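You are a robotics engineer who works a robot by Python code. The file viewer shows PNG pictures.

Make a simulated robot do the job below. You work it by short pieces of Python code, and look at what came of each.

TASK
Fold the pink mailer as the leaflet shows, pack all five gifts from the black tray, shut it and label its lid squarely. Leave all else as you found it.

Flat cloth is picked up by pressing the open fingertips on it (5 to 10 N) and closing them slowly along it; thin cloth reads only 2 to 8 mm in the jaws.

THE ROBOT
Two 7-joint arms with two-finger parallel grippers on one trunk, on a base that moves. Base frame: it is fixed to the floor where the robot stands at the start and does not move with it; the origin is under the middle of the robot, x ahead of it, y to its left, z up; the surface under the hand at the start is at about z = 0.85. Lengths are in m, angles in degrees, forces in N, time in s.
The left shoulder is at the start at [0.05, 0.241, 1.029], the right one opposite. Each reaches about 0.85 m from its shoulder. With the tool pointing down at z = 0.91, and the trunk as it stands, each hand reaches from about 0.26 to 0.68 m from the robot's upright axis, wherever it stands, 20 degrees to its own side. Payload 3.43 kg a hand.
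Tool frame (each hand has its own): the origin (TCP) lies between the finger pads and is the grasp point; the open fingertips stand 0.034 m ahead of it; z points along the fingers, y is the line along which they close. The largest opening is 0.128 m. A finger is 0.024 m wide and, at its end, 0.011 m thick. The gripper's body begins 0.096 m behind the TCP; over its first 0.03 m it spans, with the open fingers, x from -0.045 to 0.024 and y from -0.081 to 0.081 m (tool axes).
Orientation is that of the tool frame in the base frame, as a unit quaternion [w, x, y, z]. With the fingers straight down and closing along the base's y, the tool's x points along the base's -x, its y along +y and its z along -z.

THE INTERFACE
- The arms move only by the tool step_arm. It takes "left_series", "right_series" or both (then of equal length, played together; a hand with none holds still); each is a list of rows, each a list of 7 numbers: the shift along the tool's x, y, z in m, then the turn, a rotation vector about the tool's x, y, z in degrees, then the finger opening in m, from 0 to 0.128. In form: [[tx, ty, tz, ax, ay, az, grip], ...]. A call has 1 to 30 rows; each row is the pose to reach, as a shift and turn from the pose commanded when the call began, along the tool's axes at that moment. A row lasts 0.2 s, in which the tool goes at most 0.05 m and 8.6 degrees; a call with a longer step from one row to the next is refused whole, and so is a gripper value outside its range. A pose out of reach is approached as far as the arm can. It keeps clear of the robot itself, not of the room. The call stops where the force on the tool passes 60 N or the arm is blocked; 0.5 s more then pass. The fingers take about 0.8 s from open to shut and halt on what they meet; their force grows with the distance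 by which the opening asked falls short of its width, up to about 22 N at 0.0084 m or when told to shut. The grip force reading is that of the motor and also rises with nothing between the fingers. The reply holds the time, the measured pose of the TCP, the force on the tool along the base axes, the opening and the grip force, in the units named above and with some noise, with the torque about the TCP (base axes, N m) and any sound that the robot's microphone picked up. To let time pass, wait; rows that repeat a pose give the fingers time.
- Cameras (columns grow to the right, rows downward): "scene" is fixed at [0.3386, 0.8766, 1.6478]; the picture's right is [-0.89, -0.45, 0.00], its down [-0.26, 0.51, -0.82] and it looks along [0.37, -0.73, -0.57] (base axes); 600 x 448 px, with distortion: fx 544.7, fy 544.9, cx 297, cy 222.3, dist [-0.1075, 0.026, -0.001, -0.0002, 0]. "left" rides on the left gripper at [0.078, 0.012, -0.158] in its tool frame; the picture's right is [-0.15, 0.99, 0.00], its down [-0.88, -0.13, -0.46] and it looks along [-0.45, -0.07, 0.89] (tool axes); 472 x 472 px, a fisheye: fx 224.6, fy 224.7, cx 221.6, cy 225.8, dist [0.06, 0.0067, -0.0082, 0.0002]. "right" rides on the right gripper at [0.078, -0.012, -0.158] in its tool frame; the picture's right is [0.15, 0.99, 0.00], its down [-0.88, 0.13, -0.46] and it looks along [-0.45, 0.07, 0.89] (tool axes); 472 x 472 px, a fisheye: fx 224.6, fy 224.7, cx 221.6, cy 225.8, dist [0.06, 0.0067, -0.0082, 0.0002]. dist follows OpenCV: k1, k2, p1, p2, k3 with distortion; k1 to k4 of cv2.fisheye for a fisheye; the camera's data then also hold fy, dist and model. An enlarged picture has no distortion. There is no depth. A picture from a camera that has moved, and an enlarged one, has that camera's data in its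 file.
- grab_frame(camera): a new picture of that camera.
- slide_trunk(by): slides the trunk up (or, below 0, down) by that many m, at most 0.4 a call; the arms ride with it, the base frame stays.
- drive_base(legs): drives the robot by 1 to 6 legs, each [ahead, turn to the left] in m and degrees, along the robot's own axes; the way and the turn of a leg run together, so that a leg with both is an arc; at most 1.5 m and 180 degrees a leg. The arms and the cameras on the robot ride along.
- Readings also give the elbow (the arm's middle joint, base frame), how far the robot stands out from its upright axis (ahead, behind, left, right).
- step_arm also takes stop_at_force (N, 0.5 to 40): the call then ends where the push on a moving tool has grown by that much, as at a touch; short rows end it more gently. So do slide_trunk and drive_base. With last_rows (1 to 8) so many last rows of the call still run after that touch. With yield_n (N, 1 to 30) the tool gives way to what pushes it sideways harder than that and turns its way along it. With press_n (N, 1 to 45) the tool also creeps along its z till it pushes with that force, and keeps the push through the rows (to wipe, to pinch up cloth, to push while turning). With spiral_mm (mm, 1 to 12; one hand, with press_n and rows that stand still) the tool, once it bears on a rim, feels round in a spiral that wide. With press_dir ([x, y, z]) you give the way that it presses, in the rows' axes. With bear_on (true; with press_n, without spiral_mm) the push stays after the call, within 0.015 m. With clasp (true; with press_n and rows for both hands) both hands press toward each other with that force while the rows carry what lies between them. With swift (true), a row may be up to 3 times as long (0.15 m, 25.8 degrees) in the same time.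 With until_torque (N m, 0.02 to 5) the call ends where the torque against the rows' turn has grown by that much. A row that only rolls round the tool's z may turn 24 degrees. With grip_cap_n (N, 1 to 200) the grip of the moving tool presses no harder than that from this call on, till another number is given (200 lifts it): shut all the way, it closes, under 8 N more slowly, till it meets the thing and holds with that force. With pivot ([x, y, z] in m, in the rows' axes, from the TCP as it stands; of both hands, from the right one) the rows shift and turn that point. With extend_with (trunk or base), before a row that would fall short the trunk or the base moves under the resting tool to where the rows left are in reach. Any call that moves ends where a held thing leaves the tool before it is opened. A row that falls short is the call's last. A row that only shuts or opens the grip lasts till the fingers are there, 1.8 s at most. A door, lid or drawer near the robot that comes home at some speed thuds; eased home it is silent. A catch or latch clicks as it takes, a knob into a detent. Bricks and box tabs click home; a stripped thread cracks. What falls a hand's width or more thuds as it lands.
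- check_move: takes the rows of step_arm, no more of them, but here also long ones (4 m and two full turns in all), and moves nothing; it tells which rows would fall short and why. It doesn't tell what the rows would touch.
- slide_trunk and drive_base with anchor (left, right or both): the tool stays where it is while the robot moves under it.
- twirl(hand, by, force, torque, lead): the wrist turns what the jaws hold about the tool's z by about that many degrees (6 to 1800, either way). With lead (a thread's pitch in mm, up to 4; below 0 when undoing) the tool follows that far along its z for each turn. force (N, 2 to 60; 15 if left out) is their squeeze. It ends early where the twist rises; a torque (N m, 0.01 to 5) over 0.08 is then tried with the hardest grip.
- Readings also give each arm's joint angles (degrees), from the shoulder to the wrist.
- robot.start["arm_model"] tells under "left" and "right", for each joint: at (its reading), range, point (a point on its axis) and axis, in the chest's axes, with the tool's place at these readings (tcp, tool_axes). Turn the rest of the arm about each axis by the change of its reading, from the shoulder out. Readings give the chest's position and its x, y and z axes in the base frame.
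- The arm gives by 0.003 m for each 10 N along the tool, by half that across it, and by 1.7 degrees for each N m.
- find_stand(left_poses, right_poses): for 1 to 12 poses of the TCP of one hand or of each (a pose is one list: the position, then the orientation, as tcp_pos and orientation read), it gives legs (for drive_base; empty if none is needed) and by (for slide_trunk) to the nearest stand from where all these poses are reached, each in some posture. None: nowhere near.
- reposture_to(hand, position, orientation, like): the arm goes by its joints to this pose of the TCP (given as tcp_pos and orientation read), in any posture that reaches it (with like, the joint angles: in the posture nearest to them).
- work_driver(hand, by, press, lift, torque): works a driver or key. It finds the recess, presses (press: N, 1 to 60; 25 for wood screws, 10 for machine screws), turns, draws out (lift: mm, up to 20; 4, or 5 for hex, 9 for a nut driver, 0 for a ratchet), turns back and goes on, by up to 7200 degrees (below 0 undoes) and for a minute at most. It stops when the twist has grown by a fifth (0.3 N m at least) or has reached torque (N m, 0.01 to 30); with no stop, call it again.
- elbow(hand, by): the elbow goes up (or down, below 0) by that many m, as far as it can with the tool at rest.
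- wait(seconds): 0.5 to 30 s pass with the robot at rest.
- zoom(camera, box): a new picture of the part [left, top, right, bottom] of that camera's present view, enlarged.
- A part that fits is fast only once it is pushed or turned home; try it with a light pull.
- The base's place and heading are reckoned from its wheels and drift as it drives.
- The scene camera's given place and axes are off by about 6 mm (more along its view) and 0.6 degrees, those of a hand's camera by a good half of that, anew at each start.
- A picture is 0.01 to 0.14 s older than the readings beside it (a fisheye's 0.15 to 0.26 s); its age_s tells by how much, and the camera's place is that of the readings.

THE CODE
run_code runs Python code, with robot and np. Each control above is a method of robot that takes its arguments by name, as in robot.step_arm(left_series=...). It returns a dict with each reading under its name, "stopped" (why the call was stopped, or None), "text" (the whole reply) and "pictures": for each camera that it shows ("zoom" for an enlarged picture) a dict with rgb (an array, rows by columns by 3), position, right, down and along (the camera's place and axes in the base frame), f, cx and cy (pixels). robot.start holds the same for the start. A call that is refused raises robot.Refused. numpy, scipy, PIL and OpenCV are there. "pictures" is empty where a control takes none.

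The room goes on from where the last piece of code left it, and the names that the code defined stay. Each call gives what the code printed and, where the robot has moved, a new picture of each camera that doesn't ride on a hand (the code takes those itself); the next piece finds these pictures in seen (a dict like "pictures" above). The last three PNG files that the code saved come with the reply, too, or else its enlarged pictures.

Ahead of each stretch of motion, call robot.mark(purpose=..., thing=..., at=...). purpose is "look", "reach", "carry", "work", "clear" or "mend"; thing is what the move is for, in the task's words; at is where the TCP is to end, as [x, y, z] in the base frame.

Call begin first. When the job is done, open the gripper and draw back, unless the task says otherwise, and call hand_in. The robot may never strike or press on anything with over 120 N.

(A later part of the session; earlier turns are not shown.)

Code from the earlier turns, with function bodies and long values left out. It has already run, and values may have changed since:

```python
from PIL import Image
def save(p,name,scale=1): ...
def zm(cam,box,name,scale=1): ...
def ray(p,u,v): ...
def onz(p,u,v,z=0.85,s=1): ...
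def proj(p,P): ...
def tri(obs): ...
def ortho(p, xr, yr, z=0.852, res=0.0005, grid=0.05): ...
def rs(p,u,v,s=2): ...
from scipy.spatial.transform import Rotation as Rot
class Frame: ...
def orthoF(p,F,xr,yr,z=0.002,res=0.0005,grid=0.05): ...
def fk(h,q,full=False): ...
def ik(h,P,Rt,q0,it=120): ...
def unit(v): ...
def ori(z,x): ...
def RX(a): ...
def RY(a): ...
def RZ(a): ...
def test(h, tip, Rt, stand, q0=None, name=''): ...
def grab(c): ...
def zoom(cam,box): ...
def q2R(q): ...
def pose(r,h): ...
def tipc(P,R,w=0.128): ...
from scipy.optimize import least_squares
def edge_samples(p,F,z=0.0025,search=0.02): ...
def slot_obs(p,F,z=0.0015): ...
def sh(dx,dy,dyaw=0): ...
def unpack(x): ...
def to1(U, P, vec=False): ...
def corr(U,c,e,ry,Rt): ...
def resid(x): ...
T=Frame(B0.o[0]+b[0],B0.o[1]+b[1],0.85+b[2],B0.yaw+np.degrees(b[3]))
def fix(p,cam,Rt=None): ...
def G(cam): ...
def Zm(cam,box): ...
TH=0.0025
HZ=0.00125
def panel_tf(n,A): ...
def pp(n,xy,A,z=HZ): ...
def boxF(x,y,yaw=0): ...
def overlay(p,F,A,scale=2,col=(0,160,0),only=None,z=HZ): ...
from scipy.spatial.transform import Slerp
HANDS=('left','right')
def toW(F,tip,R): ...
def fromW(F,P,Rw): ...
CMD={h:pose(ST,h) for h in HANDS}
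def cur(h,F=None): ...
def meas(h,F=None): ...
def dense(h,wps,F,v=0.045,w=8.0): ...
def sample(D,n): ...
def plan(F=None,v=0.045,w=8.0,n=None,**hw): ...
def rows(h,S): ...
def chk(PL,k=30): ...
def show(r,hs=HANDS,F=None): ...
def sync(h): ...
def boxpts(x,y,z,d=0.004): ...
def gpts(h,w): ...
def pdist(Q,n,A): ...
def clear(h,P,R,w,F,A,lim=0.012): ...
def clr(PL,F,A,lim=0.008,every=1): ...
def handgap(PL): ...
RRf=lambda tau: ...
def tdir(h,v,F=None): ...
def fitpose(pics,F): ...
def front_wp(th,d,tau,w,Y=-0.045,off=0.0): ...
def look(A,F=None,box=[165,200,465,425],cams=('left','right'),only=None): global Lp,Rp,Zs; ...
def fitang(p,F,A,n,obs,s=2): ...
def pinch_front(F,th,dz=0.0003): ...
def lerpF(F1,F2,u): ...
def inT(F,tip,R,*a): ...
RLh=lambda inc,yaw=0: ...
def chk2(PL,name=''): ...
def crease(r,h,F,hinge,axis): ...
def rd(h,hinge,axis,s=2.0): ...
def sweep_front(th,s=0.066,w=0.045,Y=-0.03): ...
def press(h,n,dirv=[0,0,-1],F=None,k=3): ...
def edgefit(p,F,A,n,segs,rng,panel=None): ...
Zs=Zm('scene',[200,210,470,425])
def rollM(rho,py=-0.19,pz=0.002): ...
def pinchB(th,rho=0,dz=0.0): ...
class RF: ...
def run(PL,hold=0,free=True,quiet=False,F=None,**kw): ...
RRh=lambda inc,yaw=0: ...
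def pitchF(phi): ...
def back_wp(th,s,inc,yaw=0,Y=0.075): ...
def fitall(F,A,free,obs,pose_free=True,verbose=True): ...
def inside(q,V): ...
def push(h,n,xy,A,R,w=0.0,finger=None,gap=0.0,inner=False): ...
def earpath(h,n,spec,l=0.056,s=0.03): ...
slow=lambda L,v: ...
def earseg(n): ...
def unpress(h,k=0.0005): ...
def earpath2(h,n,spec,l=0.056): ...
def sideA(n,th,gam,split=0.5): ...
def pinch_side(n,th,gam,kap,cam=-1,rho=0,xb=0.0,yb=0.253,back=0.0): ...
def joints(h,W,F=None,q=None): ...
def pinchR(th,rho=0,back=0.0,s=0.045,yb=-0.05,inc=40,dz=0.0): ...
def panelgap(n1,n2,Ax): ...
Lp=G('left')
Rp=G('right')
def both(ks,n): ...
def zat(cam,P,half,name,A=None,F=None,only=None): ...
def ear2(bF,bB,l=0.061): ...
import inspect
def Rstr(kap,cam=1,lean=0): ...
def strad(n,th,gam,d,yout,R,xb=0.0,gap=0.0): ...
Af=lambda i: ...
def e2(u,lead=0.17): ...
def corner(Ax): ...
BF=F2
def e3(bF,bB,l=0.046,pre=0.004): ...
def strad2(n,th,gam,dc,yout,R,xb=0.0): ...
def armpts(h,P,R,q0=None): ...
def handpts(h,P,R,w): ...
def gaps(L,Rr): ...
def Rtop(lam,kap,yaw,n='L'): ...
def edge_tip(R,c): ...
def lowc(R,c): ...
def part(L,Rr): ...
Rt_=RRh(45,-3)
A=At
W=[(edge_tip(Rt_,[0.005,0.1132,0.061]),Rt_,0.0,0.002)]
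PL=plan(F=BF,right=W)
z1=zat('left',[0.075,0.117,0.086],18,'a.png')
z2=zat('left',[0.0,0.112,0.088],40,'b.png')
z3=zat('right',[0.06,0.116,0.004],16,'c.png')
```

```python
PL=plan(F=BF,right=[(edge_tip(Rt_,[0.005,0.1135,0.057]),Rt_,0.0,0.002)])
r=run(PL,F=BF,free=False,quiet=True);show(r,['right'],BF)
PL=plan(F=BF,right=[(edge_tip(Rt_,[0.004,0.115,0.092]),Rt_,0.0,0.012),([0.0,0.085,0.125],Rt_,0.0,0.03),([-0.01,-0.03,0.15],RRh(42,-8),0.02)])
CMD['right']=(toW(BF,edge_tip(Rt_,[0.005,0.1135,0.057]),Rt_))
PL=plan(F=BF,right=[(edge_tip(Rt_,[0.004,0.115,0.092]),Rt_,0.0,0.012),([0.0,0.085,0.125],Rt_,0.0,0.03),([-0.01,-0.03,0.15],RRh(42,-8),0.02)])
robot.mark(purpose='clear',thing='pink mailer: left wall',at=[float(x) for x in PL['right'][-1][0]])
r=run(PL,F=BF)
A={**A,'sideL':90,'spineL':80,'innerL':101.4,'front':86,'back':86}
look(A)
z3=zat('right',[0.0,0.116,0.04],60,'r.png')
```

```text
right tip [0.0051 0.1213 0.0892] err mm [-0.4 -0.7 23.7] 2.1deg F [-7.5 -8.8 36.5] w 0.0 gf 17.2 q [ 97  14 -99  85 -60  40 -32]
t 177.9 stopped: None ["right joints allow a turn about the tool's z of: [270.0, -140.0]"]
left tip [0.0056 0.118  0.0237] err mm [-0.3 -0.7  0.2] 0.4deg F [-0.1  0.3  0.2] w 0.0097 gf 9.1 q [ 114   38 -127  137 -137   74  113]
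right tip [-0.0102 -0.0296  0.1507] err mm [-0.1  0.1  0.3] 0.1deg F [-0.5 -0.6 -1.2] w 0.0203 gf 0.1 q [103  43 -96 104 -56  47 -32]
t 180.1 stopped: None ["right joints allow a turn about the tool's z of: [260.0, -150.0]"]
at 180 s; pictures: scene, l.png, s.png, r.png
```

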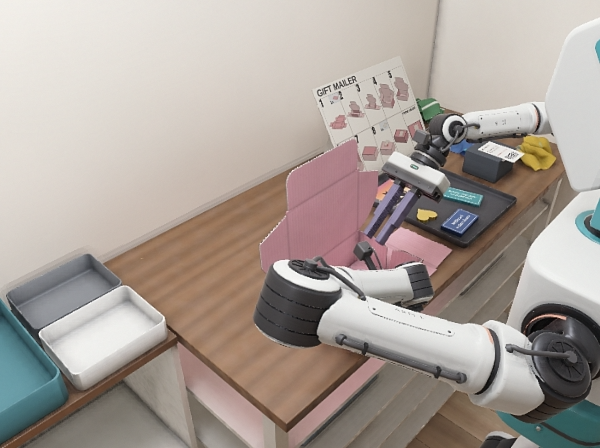

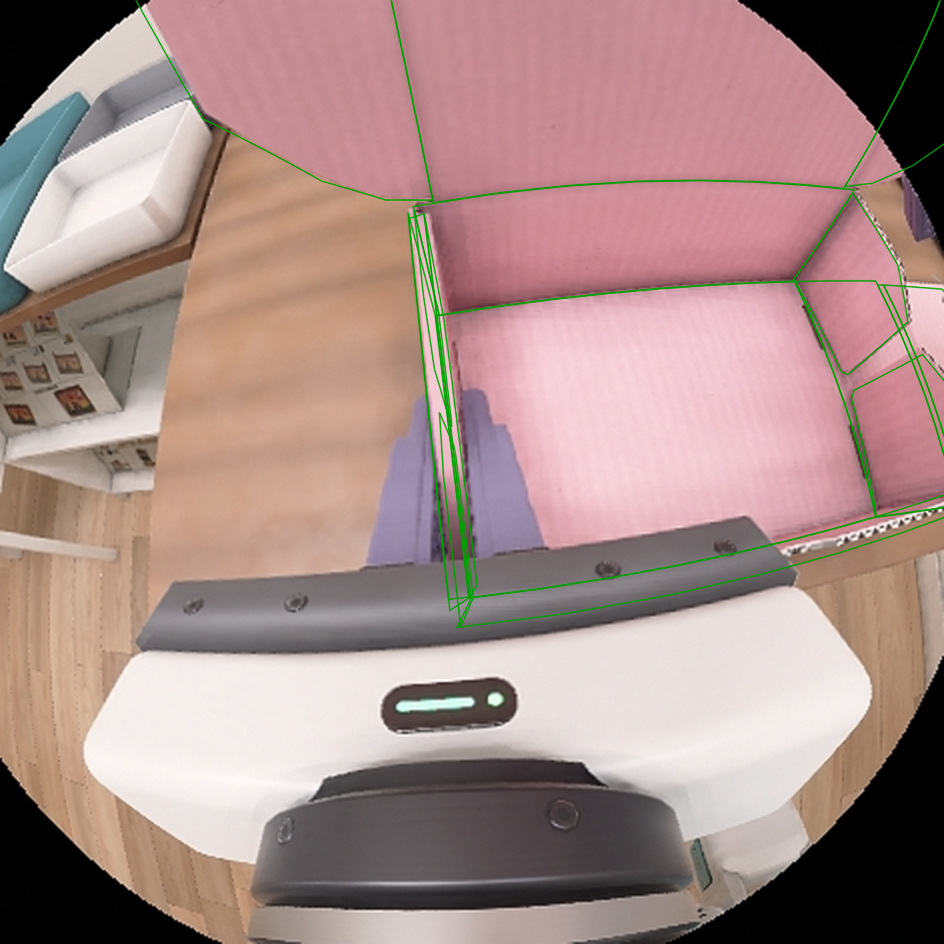

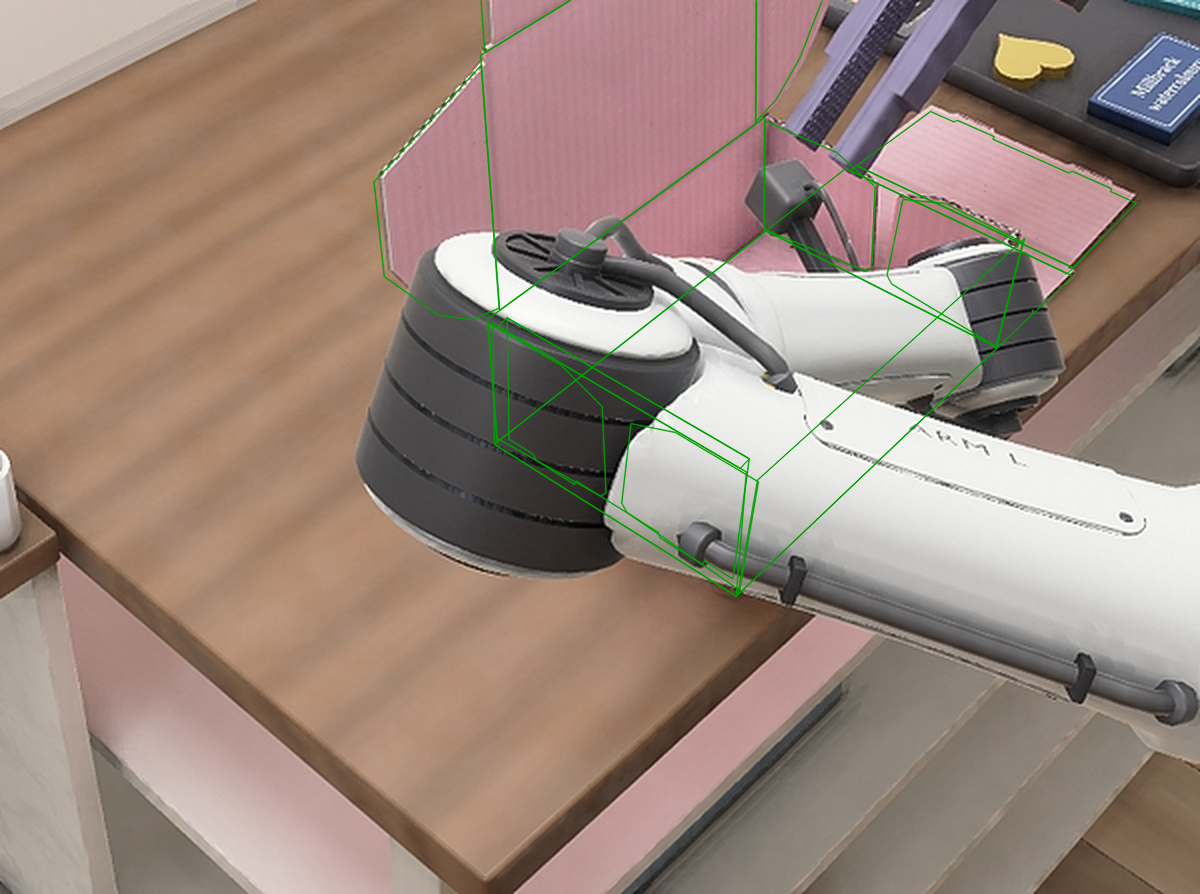

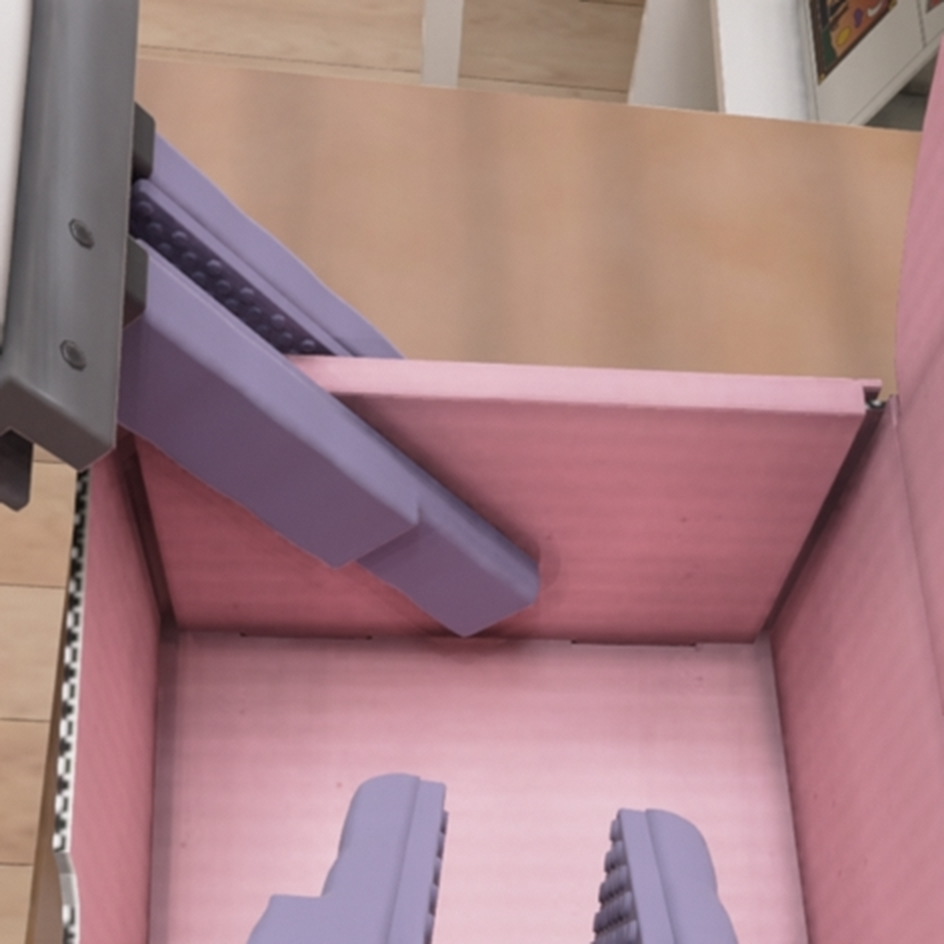

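```python
obs=[(z3,'base',(-0.0568,0.1142),(241,636),TH),(z3,'base',(-0.0264,0.1142),(371,639),TH),(z3,'base',(0.0264,0.1142),(573,643),TH),(z3,'base',(0.0568,0.1142),(695,647),TH),(z3,'sideL',(0.0795,0.205),(880,386)),(z3,'back',(0.1615,0.119),(893,398)),(z3,'front',(-0.161,0.018),(60,850)),
(Zs,'innerR',(-0.0735,-0.293),(1135,196),TH),(Zs,'innerR',(0.0735,-0.293),(932,106),TH),(Zs,'sideR',(-0.0795,-0.205),(1074,269),TH),(Zs,'front',(-0.161,-0.12),(1019,234)),(Zs,'back',(0.1615,-0.119),(768,117)),(Zs,'lid',(0.3135,0.11),(485,52)),(Zs,'flapL',(0.282,0.1854),(379,176)),
(Lp,'back',(0.1615,-0.119),(856,191)),(Lp,'base',(0.0783,-0.118),(795,280),TH),(Lp,'earBR',(0.143,-0.194),(911,325)),(Lp,'earFR',(-0.143,-0.194),(922,348))]
F2,A2=fitall(BF,A,['front','back','earFR','earBR'],obs)
print(meas('left',F2)[0])
BF=F2;A=A2
tL,RL=cur('left',BF)
def holdL(rho,dz=0.0):
    Rm,t=rollM(-rho,0.1226,0.0);return Rm@tL+t+[0,0,dz],Rm@RL
def rolledF(rho):
    Rm,t=rollM(-rho,0.1226,0.0);return RF(BF,Rm,t)
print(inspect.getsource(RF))
for th,gam,rho in [(0,0,14),(20,20,7),(42,42,0),(40,85,0),(38,115,0),(38,128,0),(60,128,0),(85,128,0),(85,115,0)]:
  for kap in (25,):
    t,R=pinch_side('R',th,gam,kap,1,rho);L=(*toW(BF,*holdL(rho)),0.009);Rr=(*toW(BF,t,R),0.0025);g=gaps(L,Rr)
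    print(th,gam,rho,t,part(L,Rr)[0],g['ah'],g['aa'],g['qr'],g['e'][1],[o for o in clear('right',*Rr,BF,{**A,**sideA('R',th,gam)},0.03) if not o.startswith('f')])
```

```text
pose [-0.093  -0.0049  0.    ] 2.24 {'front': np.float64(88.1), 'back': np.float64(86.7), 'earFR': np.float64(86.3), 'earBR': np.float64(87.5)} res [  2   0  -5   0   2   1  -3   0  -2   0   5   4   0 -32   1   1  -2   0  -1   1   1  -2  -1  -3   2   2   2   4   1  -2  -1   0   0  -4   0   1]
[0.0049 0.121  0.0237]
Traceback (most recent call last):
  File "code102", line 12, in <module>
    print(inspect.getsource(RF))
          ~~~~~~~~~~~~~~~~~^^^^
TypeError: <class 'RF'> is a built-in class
at 180 s; pictures: none, as the robot has not moved
```

```python
BF=boxF(-0.0932,-0.003,2.2)
tL,RL=cur('left',BF);print(tL)
def holdL(rho,dz=0.0):
    Rm,t=rollM(-rho,0.1226,0.0);return Rm@tL+t+[0,0,dz],Rm@RL
class Fr2:
    def __init__(s,o,R): s.o=np.array(o);s.R=R
    def w(s,p): return np.asarray(p)@s.R.T+s.o
    def l(s,p): return (np.asarray(p)-s.o)@s.R
def rolledF(rho):
    Rm,t=rollM(-rho,0.1226,0.0);return Fr2(BF.w(t),BF.R@Rm)
for th,gam,rho in [(0,0,14),(20,20,7),(42,42,0),(40,85,0),(38,115,0),(38,128,0),(60,128,0),(85,128,0),(85,115,0)]:
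  for kap in (25,):
    t,R=pinch_side('R',th,gam,kap,1,rho);L=(*toW(BF,*holdL(rho)),0.009);Rr=(*toW(BF,t,R),0.0025);g=gaps(L,Rr)
    print(th,gam,rho,t,part(L,Rr)[0],g['ah'],g['aa'],g['qr'],round(g['e'][1],3),[o for o in clear('right',*Rr,rolledF(rho),{**A,**sideA('R',th,gam)},0.06) if not o.startswith('f') and 'R' not in o])
```

```text
[0.0052 0.1199 0.0235]
0 0 14 [ 0.     -0.2416  0.0918] (317, 'body', 'f-') 401 489 [ 55  80 -72 105 -12  40 -14] 0.0 ['body-table 45']
20 20 7 [ 0.     -0.2367  0.0906] (294, 'body', 'f-') 373 465 [ 64  80 -74 111 -38  37   9] 0.0 []
42 42 0 [ 0.     -0.2192  0.0894] (258, 'body', 'f-') 328 421 [ 75  76 -77 118 -70  42  39] 0.0 []
40 85 0 [ 0.     -0.1922  0.1021] (175, 'body', 'body') 211 257 [106  47 -94 120 -99  79  74] 0.0 []
38 115 0 [ 0.     -0.1716  0.0967] (86, 'body', 'body') 110 117 [ 121   15 -113  109  -93   90   81] 0.0 []
38 128 0 [ 0.     -0.1629  0.092 ] (41, 'body', 'body') 50 56 [ 121    2 -118  102  -91   95   80] 0.0 ['body-front 47']
60 128 0 [ 0.     -0.1374  0.113 ] (27, 'body', 'body') 38 48 [ 123   -2 -116   97  -87   96   78] 0.0 []
85 128 0 [ 0.     -0.1014  0.1237] (15, 'cam', 'body') 20 33 [ 124   -8 -115   91  -84   97   76] 0.0 []
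85 115 0 [ 0.     -0.1101  0.1287] (49, 'cam', 'body') 72 89 [ 124    4 -110   99  -86   91   80] 0.0 []
at 180 s; pictures: none, as the robot has not moved
```

```python
KAP=25
tp,Rp_=pinch_side('R',0,0,KAP,1,14,back=0.07);t0,R0=cur('right',BF)
sl=Slerp([0,1],Rot.from_matrix([R0,Rp_]))
PL=plan(F=BF,right=[([-0.02,-0.19,0.172],sl(0.5).as_matrix(),0.03),([-0.03,-0.30,0.145],sl(0.85).as_matrix(),0.034),(tp,Rp_,0.034)])
N=len(PL['right']);rho=np.interp(np.arange(N),[N-9,N-1],[0,14]);print(N,np.round(rho,1))
PL['left']=[(*toW(BF,*holdL(x,0.0005)),0.0) for x in rho]
for i in range(N):
    o=clear('right',*PL['right'][i],rolledF(rho[i]),{**A,**sideA('R',0,0)},0.03)
    if o: print(i,o)
handgap(PL);chk2(PL)
joints('right',[(tp,Rp_)]);joints('left',[holdL(14)])
```

```text
13 [ 0.   0.   0.   0.   0.   1.8  3.5  5.2  7.   8.8 10.5 12.2 14. ]
11 ['f+-innerR 20']
12 ['f+-innerR 22', 'f--innerR 21']
hand gap mm [ 96 119 142 167 191 220 247 273 299 327 355 361 367]
 13 ['every row is in reach']
  q [ 55  89 -73 102  -7  51 -19] err 0.000 0.0 elbow [-0.5  -0.6   0.26] wrist [-0.22 -0.55  0.17]
  q [  72   60  -84  140 -146   75   92] err 0.000 0.0 elbow [-0.35  0.45  0.22] wrist [-0.28  0.16  0.22]
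at 180 s; pictures: scene
```

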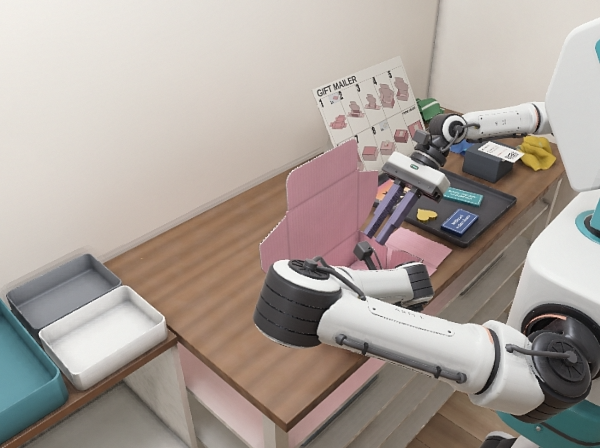

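```python
robot.mark(purpose='reach',thing='pink mailer: right side wall',at=[float(x) for x in PL['right'][-1][0]])
r=run(PL,F=BF,grip_cap_n=200)
A={**A,**sideA('R',0,0)};FR=rolledF(14)
look(A,F=FR,cams=('right',))
z3=zat('right',[0.0,-0.28,0.0],60,'a.png',A,FR)
```

```text
left tip [0.0048 0.1262 0.0249] err mm [-0.2  0.2  0.4] 0.4deg F [-0.4 -0.2 -0.8] w 0.0092 gf 22.1 q [ 108   55 -123  140 -144   64  109]
right tip [-0.0293 -0.304   0.1065] err mm [ 0.2 -0.4 -0.3] 0.3deg F [ 1.   0.7 -0.7] w 0.0331 gf 0.0 q [ 77  89 -96 102  -6  50 -19]
t 183.1 stopped: None ["left joints allow a turn about the tool's z of: [300.0, -80.0]", "right joints allow a turn about the tool's z of: [190.0, -150.0]"]
at 183 s; pictures: scene, r.png, s.png, a.png
```

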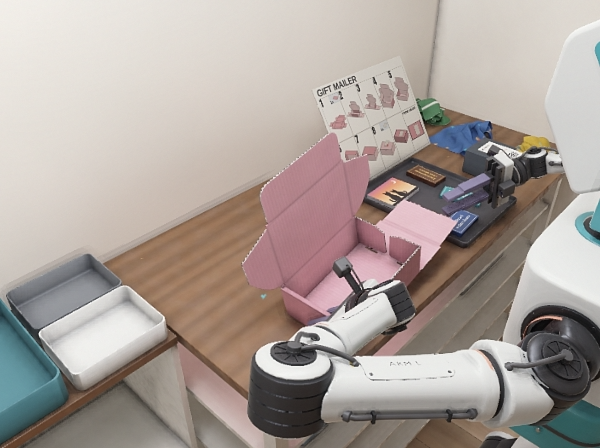

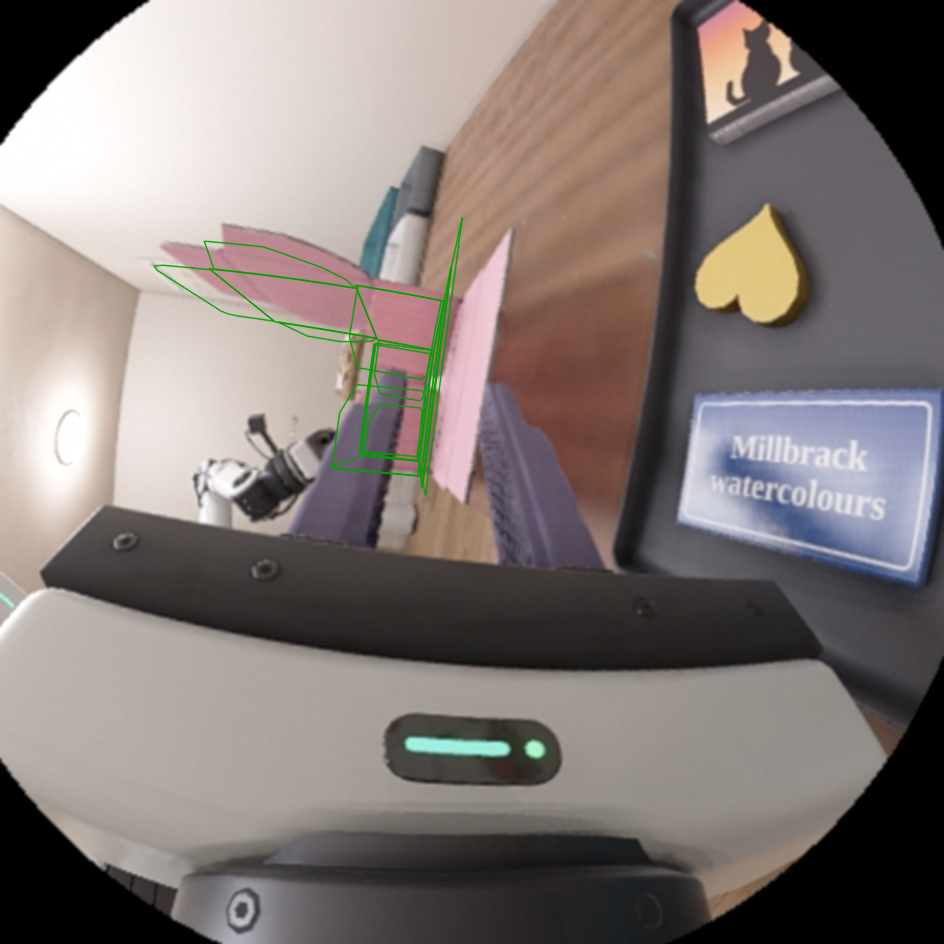

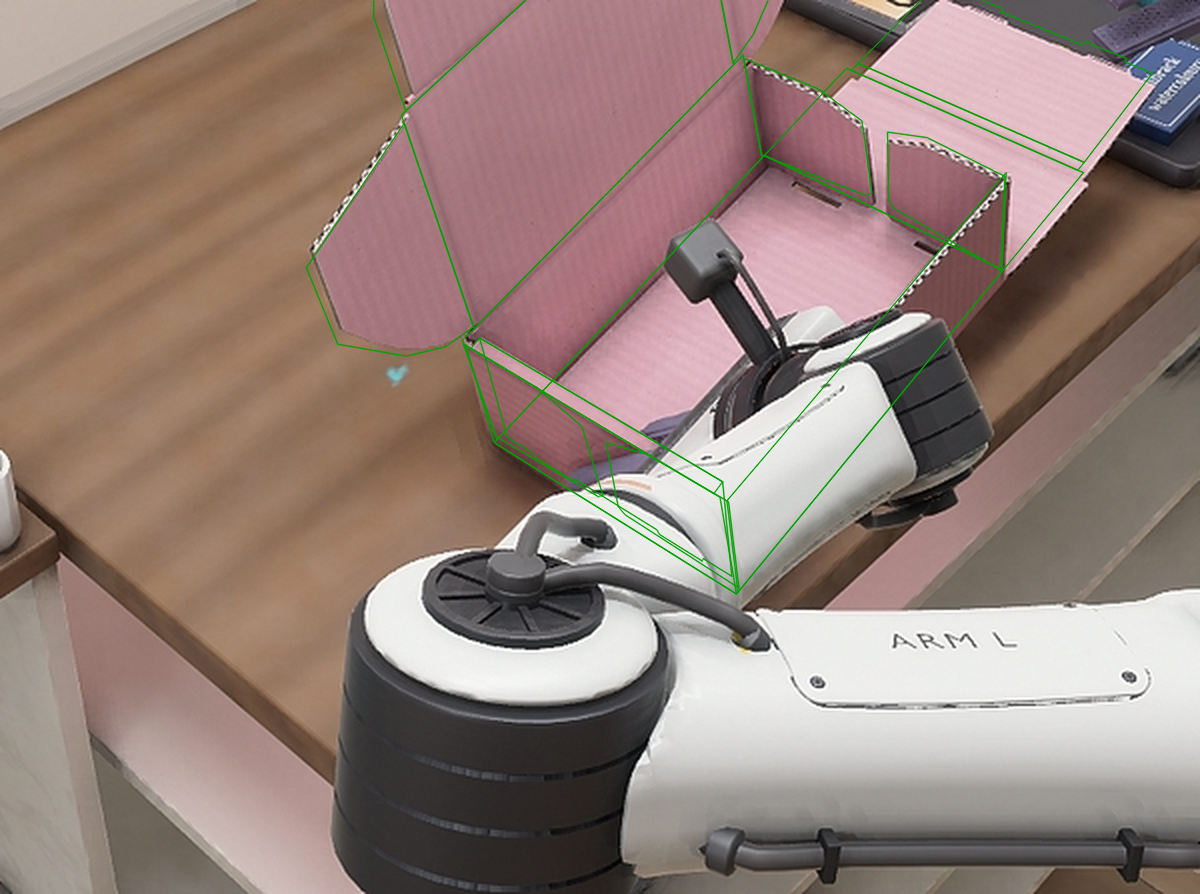

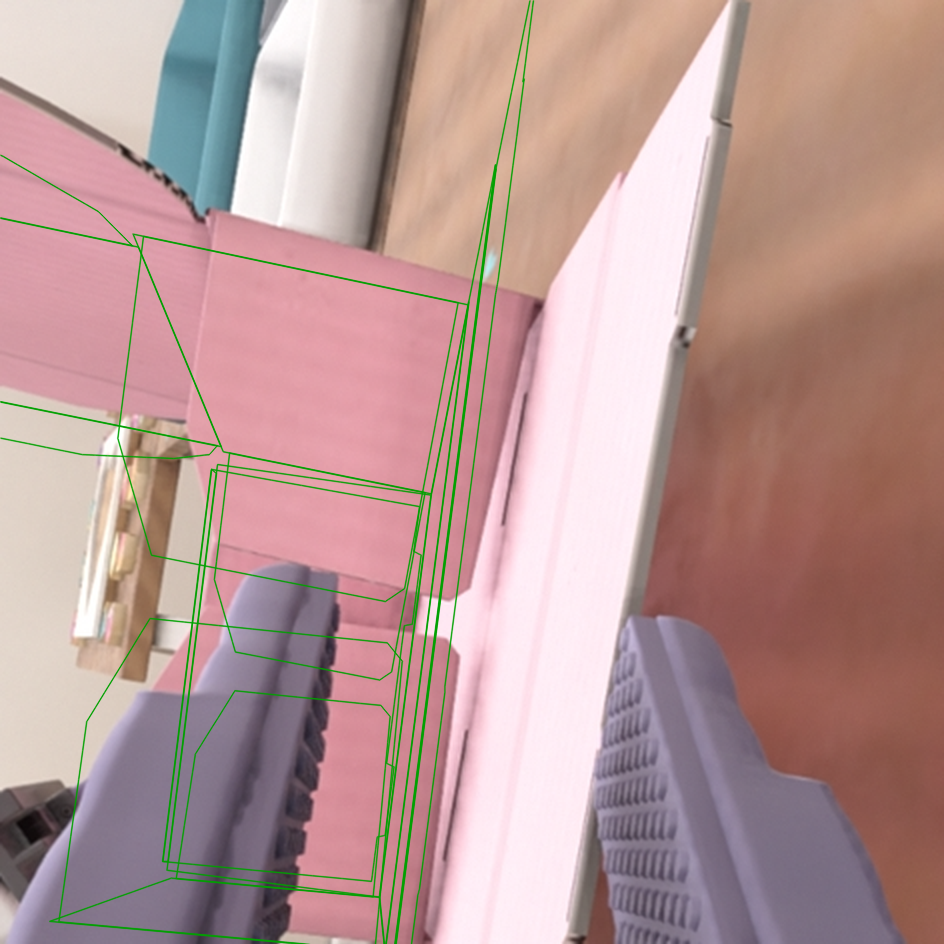

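```python
obs=[(Rp,'innerR',(0.0735,-0.293),(513,229)),(Rp,'innerR',(-0.0735,-0.293),(465,502)),(z3,'sideR',(0.0795,-0.205),(620,174)),(z3,'back',(0.1615,-0.119),(210,212)),(z3,'base',(0.0795,-0.1213),(543,300)),(z3,'earBR',(0.086,-0.194),(450,600)),(z3,'earFR',(-0.086,-0.194),(443,637)),
(Zs,'innerR',(-0.0735,-0.293),(1152,82),TH),(Zs,'sideR',(-0.0795,-0.205),(1087,184),TH),(Zs,'sideR',(0.0795,-0.205),(848,80),TH),(Zs,'front',(-0.161,-0.12),(1008,178)),(Zs,'back',(0.1615,-0.119),(749,60)),(Zs,'lid',(0.3135,0.11),(409,100)),(Zs,'flapL',(0.282,0.1854),(312,252)),(Zs,'base',(0.0568,-0.1163),(793,184),TH),(Zs,'base',(0.0264,-0.1163),(838,204),TH),(Zs,'sideL',(0.0795,0.205),(466,341))]
def fitroll(obs,A,x0=(0,0,0,11,0)):
    l=T.l(BF.o);y0=BF.yaw-T.yaw
    def mk(x):
        F0=boxF(l[0]+x[0]/1000,l[1]+x[1]/1000,y0+x[2]);Rm,t=rollM(-x[3],0.1226,0.0);return F0,Fr2(F0.w(t),F0.R@Rm),{**A,'sideR':x[4]}
    def res(x):
        _,Fx,Ax=mk(x);return np.r_[np.concatenate([(proj(o[0],Fx.w(pp(o[1],o[2],Ax,o[4] if len(o)>4 else HZ)))[0]+0.5)*2-0.5-o[3] for o in obs]),0.05*np.array(x[:3])]
    so=least_squares(res,x0,loss='soft_l1',f_scale=3);print(np.round(so.x,2),np.round(so.fun[:-3]).astype(int));return mk(so.x)
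F0,FR,A2=fitroll(obs,A)
Image.fromarray(overlay(z3,FR,A2)).save('a.png')
print(BF.l(FR.w(pp('innerR',[0,-0.293],A2))),BF.l(rolledF(14).w(pp('innerR',[0,-0.293],A))))
```

```text
[ 5.02 -2.84 -1.22 10.66 -0.21] [ -2  -5   9   1 -15  -5 -16   6  -9  -4  -2  -2   8   3   1  19  -5   9   3   6  -1   4   2   2   7 -13   4 -21   0   2  -2   3   1 -14]
[[-0.0012 -0.2887  0.0775]] [[ 0.     -0.2804  0.1018]]
at 183 s; pictures: a.png
```

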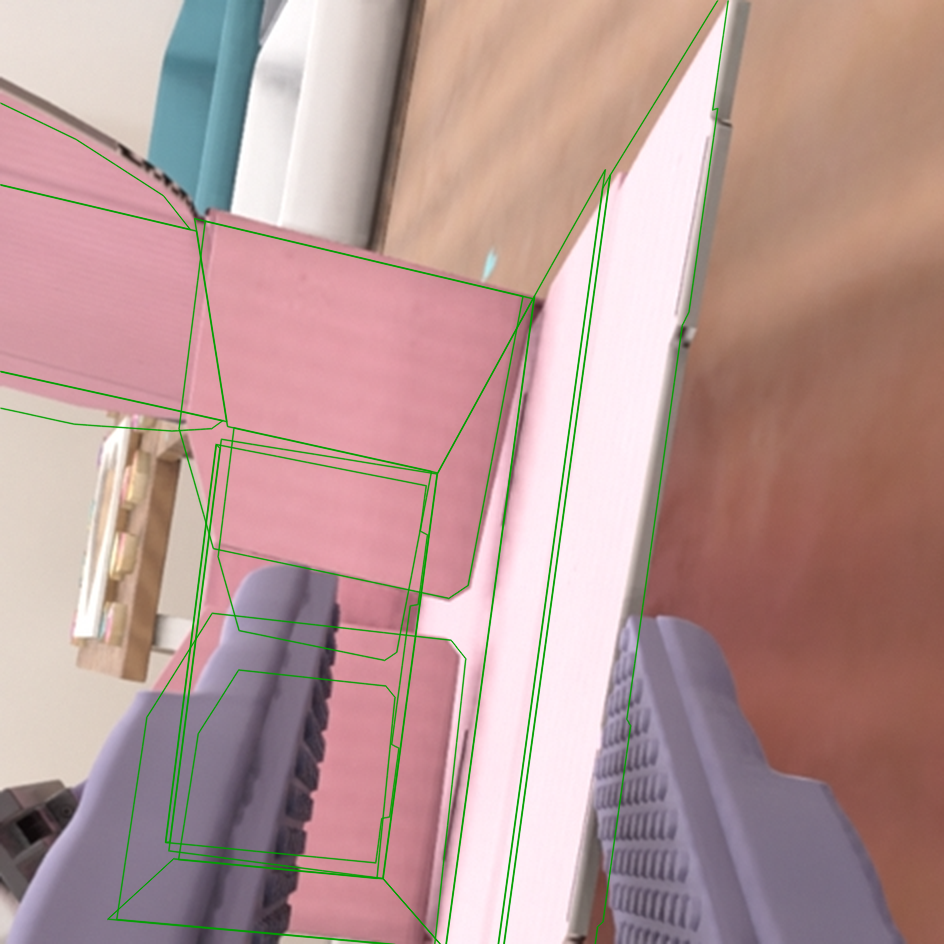

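```python
dY=np.array([0,-0.0015,0])
def pR(th,gam,rho=0,back=0.0):
    t,R=pinch_side('R',th,gam,KAP,1,rho,back=back);return t+dY,R
Ls=[15.8,17.3,17.3,17.3,17.3];bk=[0.07,0.068,0.045,0.02,0.0]
PL={'left':[(*toW(BF,*holdL(x,0.0005)),0.0) for x in Ls],'right':[(*toW(BF,*pR(0,0,13.7,b)),0.034) for b in bk]}
robot.mark(purpose='reach',thing='pink mailer: right side wall',at=[float(x) for x in PL['right'][-1][0]])
r=run(PL,F=BF,free=False,quiet=True)
print(np.round(BF.R.T@np.array(r['right_force']),1))
r=run({'right':[(*CMD['right'],0.0)]},F=BF,free=False)
FR=rolledF(13.7);look(A,F=FR,cams=('right',))
```

```text
[-0.1 -0.8  0.4]
left tip [0.0049 0.1261 0.0244] err mm [-0.4 -0.8  0.7] 0.4deg F [ 0.7 -1.3 -0.8] w 0.0092 gf 21.5 q [ 107   58 -123  140 -147   60  110]
right tip [-0.0005 -0.2439  0.0888] err mm [-0.5 -0.4 -1.1] 0.4deg F [-0.   1.  -0.3] w 0.0023 gf 21.9 q [ 77  80 -98 104  -4  40 -22]
t 185.2 stopped: None ["right joints allow a turn about the tool's z of: [210.0, -160.0]"]
at 185 s; pictures: scene, r.png, s.png
```

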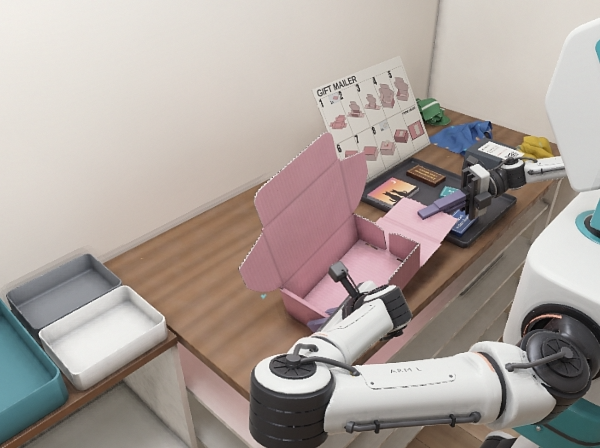

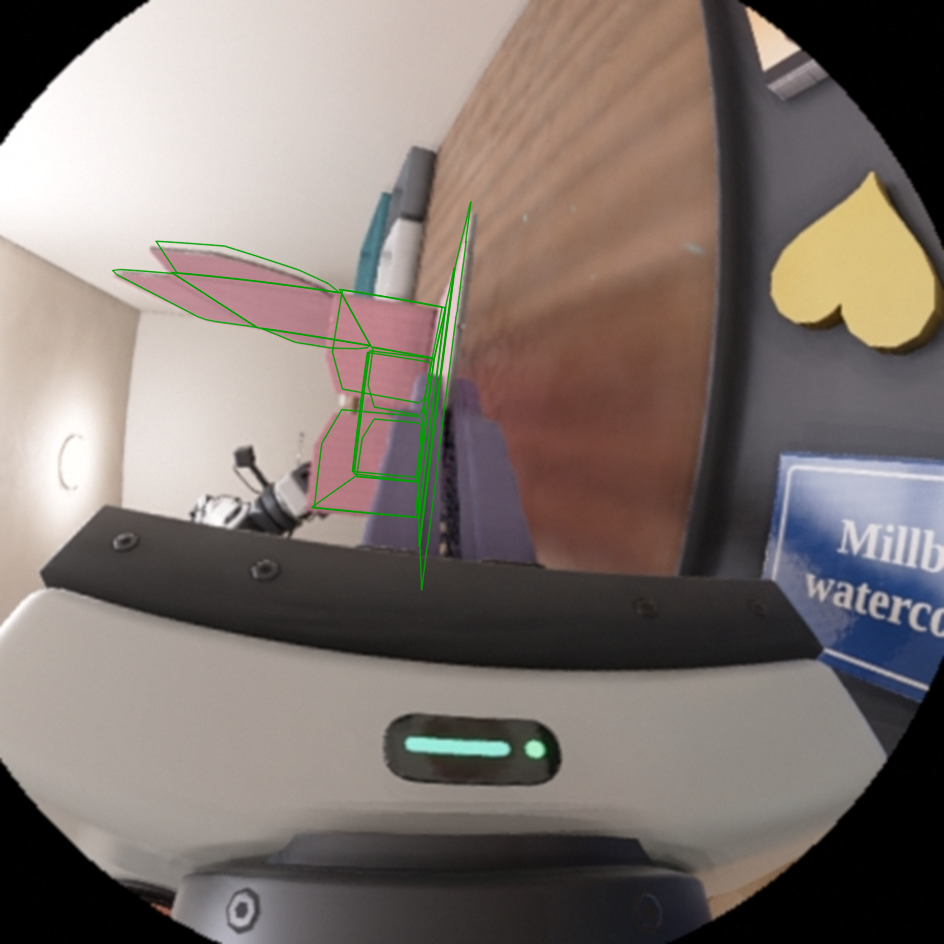

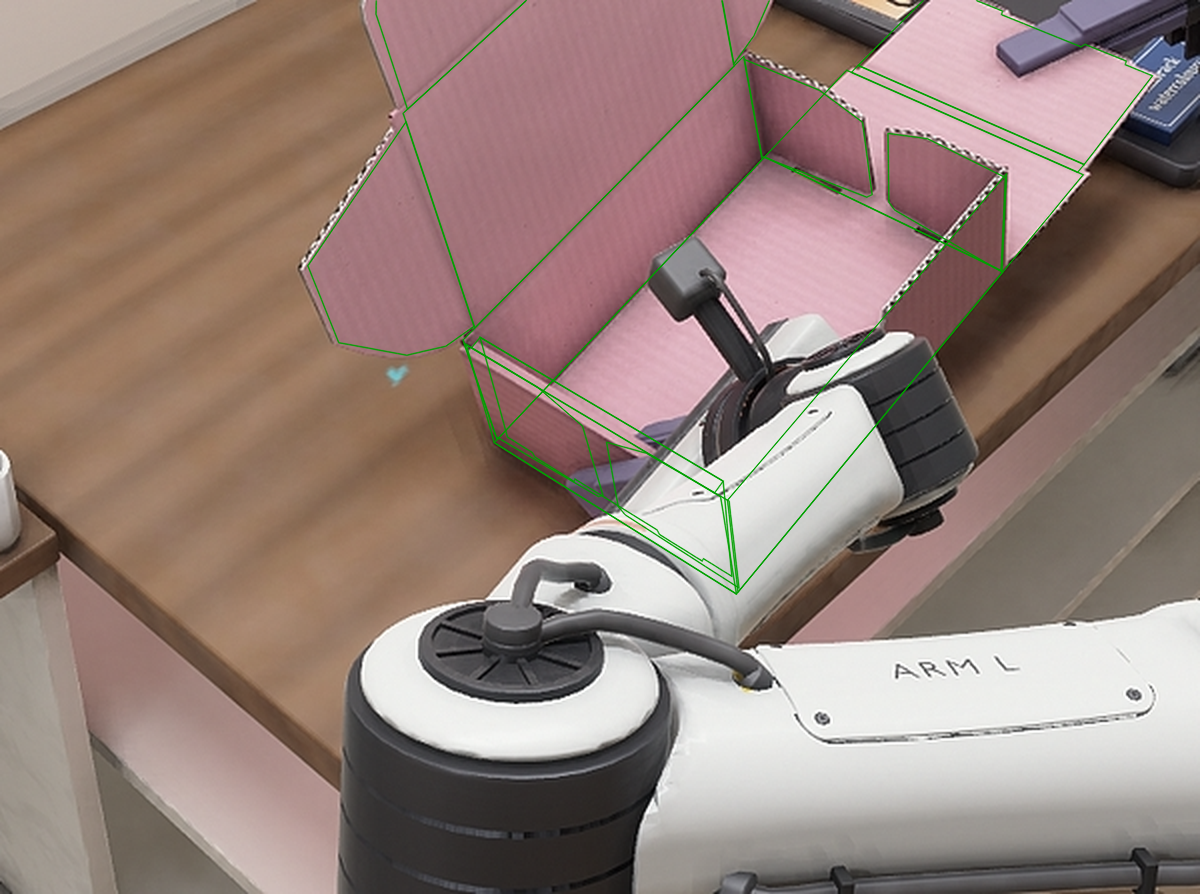

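```python
def bothR(ks,n):
    ks=np.array(ks,float);u=np.linspace(0,len(ks)-1,n+1)[1:];K=np.stack([np.interp(u,np.arange(len(ks)),ks[:,j]) for j in range(4)],1)
    return {'right':[(*toW(BF,*pR(a,b,c)),0.0) for a,b,c,d in K],'left':[(*toW(BF,*holdL(d,0.0005*min(d,1))),0.0) for a,b,c,d in K]}
P1=bothR([(0,0,13.7,17.3),(20,20,7,8.5),(42,42,0,0)],6);P2=bothR([(42,42,0,0),(40,85,0,0),(38,126,0,0)],11)
PL={h:P1[h]+P2[h] for h in HANDS};handgap(PL);chk2(PL)
robot.mark(purpose='work',thing='pink mailer: right side wall up, inner wall creased',at=[float(x) for x in PL['right'][-1][0]])
r=run(PL,F=BF,free=False)
A={**A,**sideA('R',38,126)};look(A)
```

```text
hand gap mm [319 310 300 288 275 261 256 251 233 211 188 166 146 124 100  75  51]
 17 ['every row is in reach']
left tip [0.0044 0.1191 0.0242] err mm [-0.8 -0.7  0.7] 0.8deg F [-1.1  1.4 -0.1] w 0.0092 gf 22.2 q [ 109   41 -122  137 -138   77  109]
right tip [ 0.0001 -0.1653  0.0925] err mm [ 0.1  0.3 -0.3] 0.8deg F [ 2.  -1.2  0. ] w 0.0023 gf 22.7 q [ 124    2 -120  103  -88   91   80]
t 189.0 stopped: None ["left joints allow a turn about the tool's z of: [300.0, -110.0]", "right joints allow a turn about the tool's z of: [90.0, -250.0]"]
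at 189 s; pictures: scene, l.png, r.png, s.png
```

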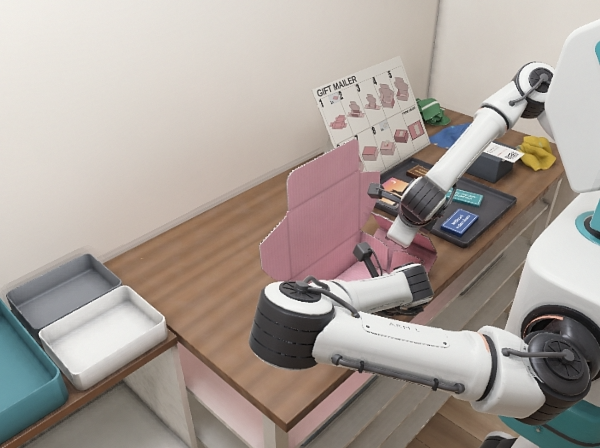

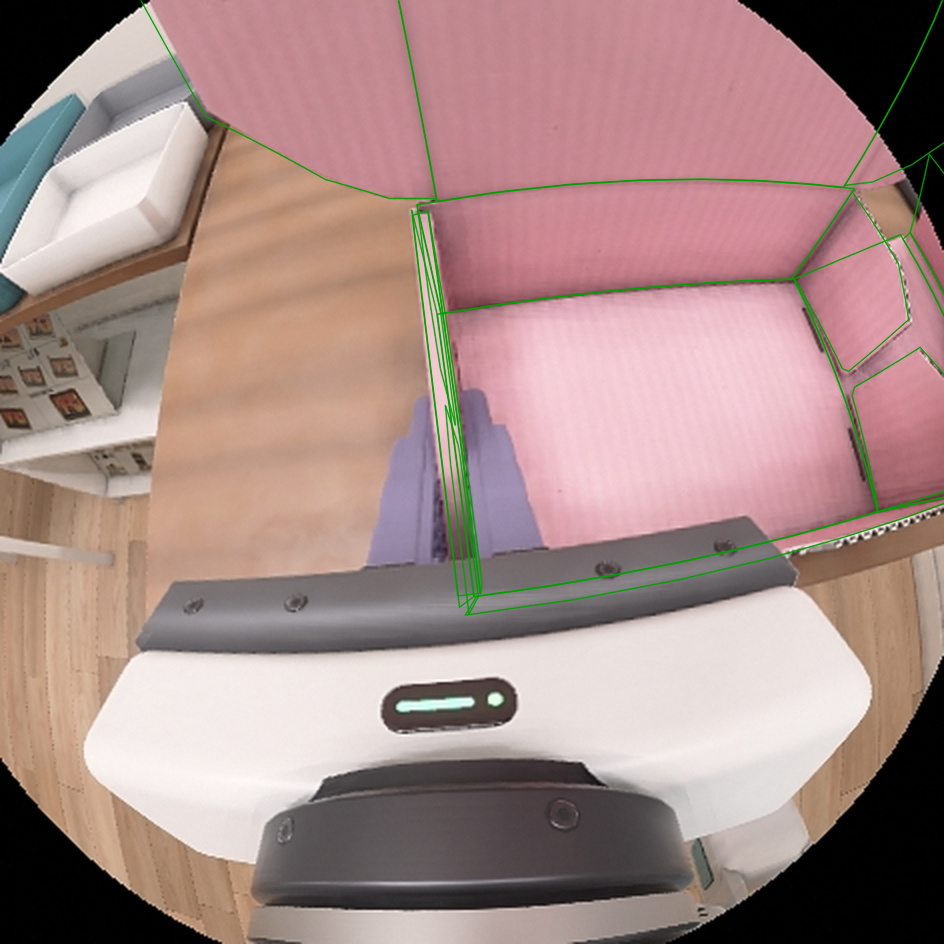

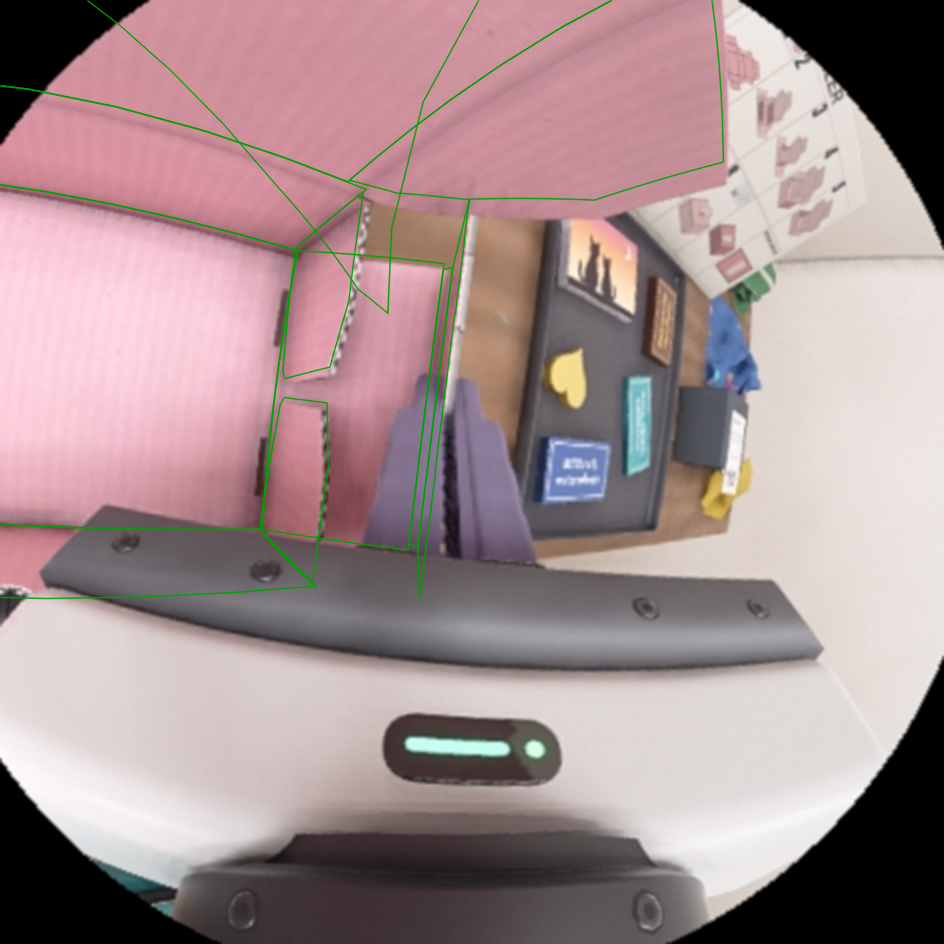

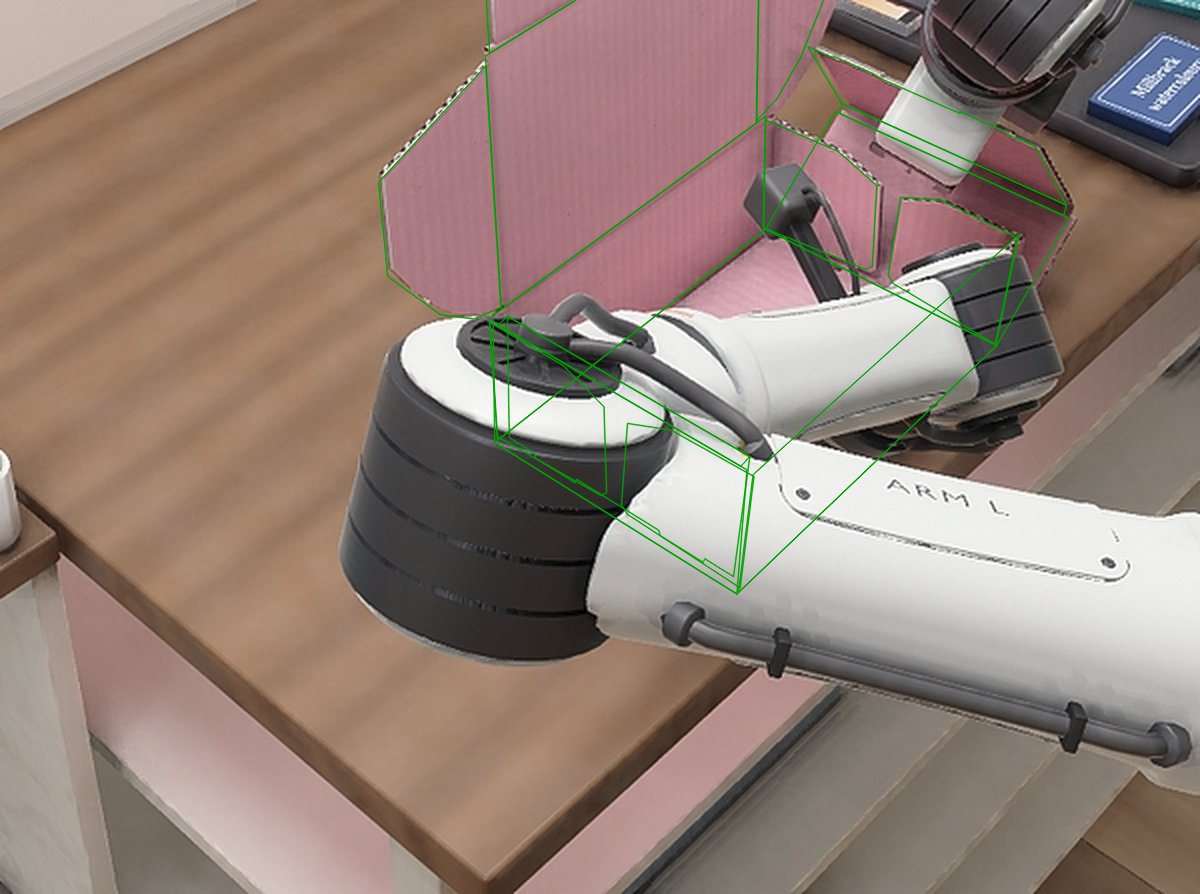

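```python
P1=bothR([(38,126,0,0),(62,123,0,0),(85,119,0,0)],5);P2=bothR([(85,119,0,0),(66,104,0,0),(47,89,0,0)],4)
PL={'right':P1['right']+P2['right']};handgap(PL);chk2(PL)
Rk=Rstr(30);Rk43=Rstr(43,1,-1.2)
W=[strad('R',35,72,0.055,0.31,Rk,gap=0.007),strad('R',62,127,0.054,0.22,Rstr(34)),strad('R',87,175,0.051,0.16,Rstr(40)),strad2('R',88.5,227,0.047,0.125,Rstr(43)),([0.005,-0.119,0.028],Rk43,0.0085)]
for w_ in W:
    g=gaps((*CMD['left'],0.009),(*toW(BF,w_[0],w_[1]),w_[2]));print(np.round(w_[0],4),round(w_[2],4),g['hh'],g['ah'],g['aa'],g['qr'],round(g['e'][1],3),[o for o in clear('right',*toW(BF,w_[0],w_[1]),w_[2],BF,{**A,**sideA('R',90,270)},0.012) if 'R' not in o])
```

```text
hand gap mm [ 50  48  46  44  40  71 101 131 160]
 9 ['every row is in reach']
[ 0.     -0.2768  0.0983] 0.0665 245 274 310 [ 102   61  -91  126 -106   81   65] 0.0 []
[ 0.     -0.1803  0.1313] 0.0794 156 182 226 [ 113   42  -97  126 -105   82   83] 0.0 []
[ 0.     -0.1181  0.104 ] 0.0839 86 114 150 [ 112   29 -102  127 -116   82  100] 0.0 []
[ 0.     -0.1045  0.0622] 0.041 71 104 123 [ 106   25 -107  128 -127   83  107] 0.0 []
[ 0.005 -0.119  0.028] 0.0085 82 127 130 [ 100   26 -109  128 -134   84  106] 0.0 []
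at 189 s; pictures: scene
```

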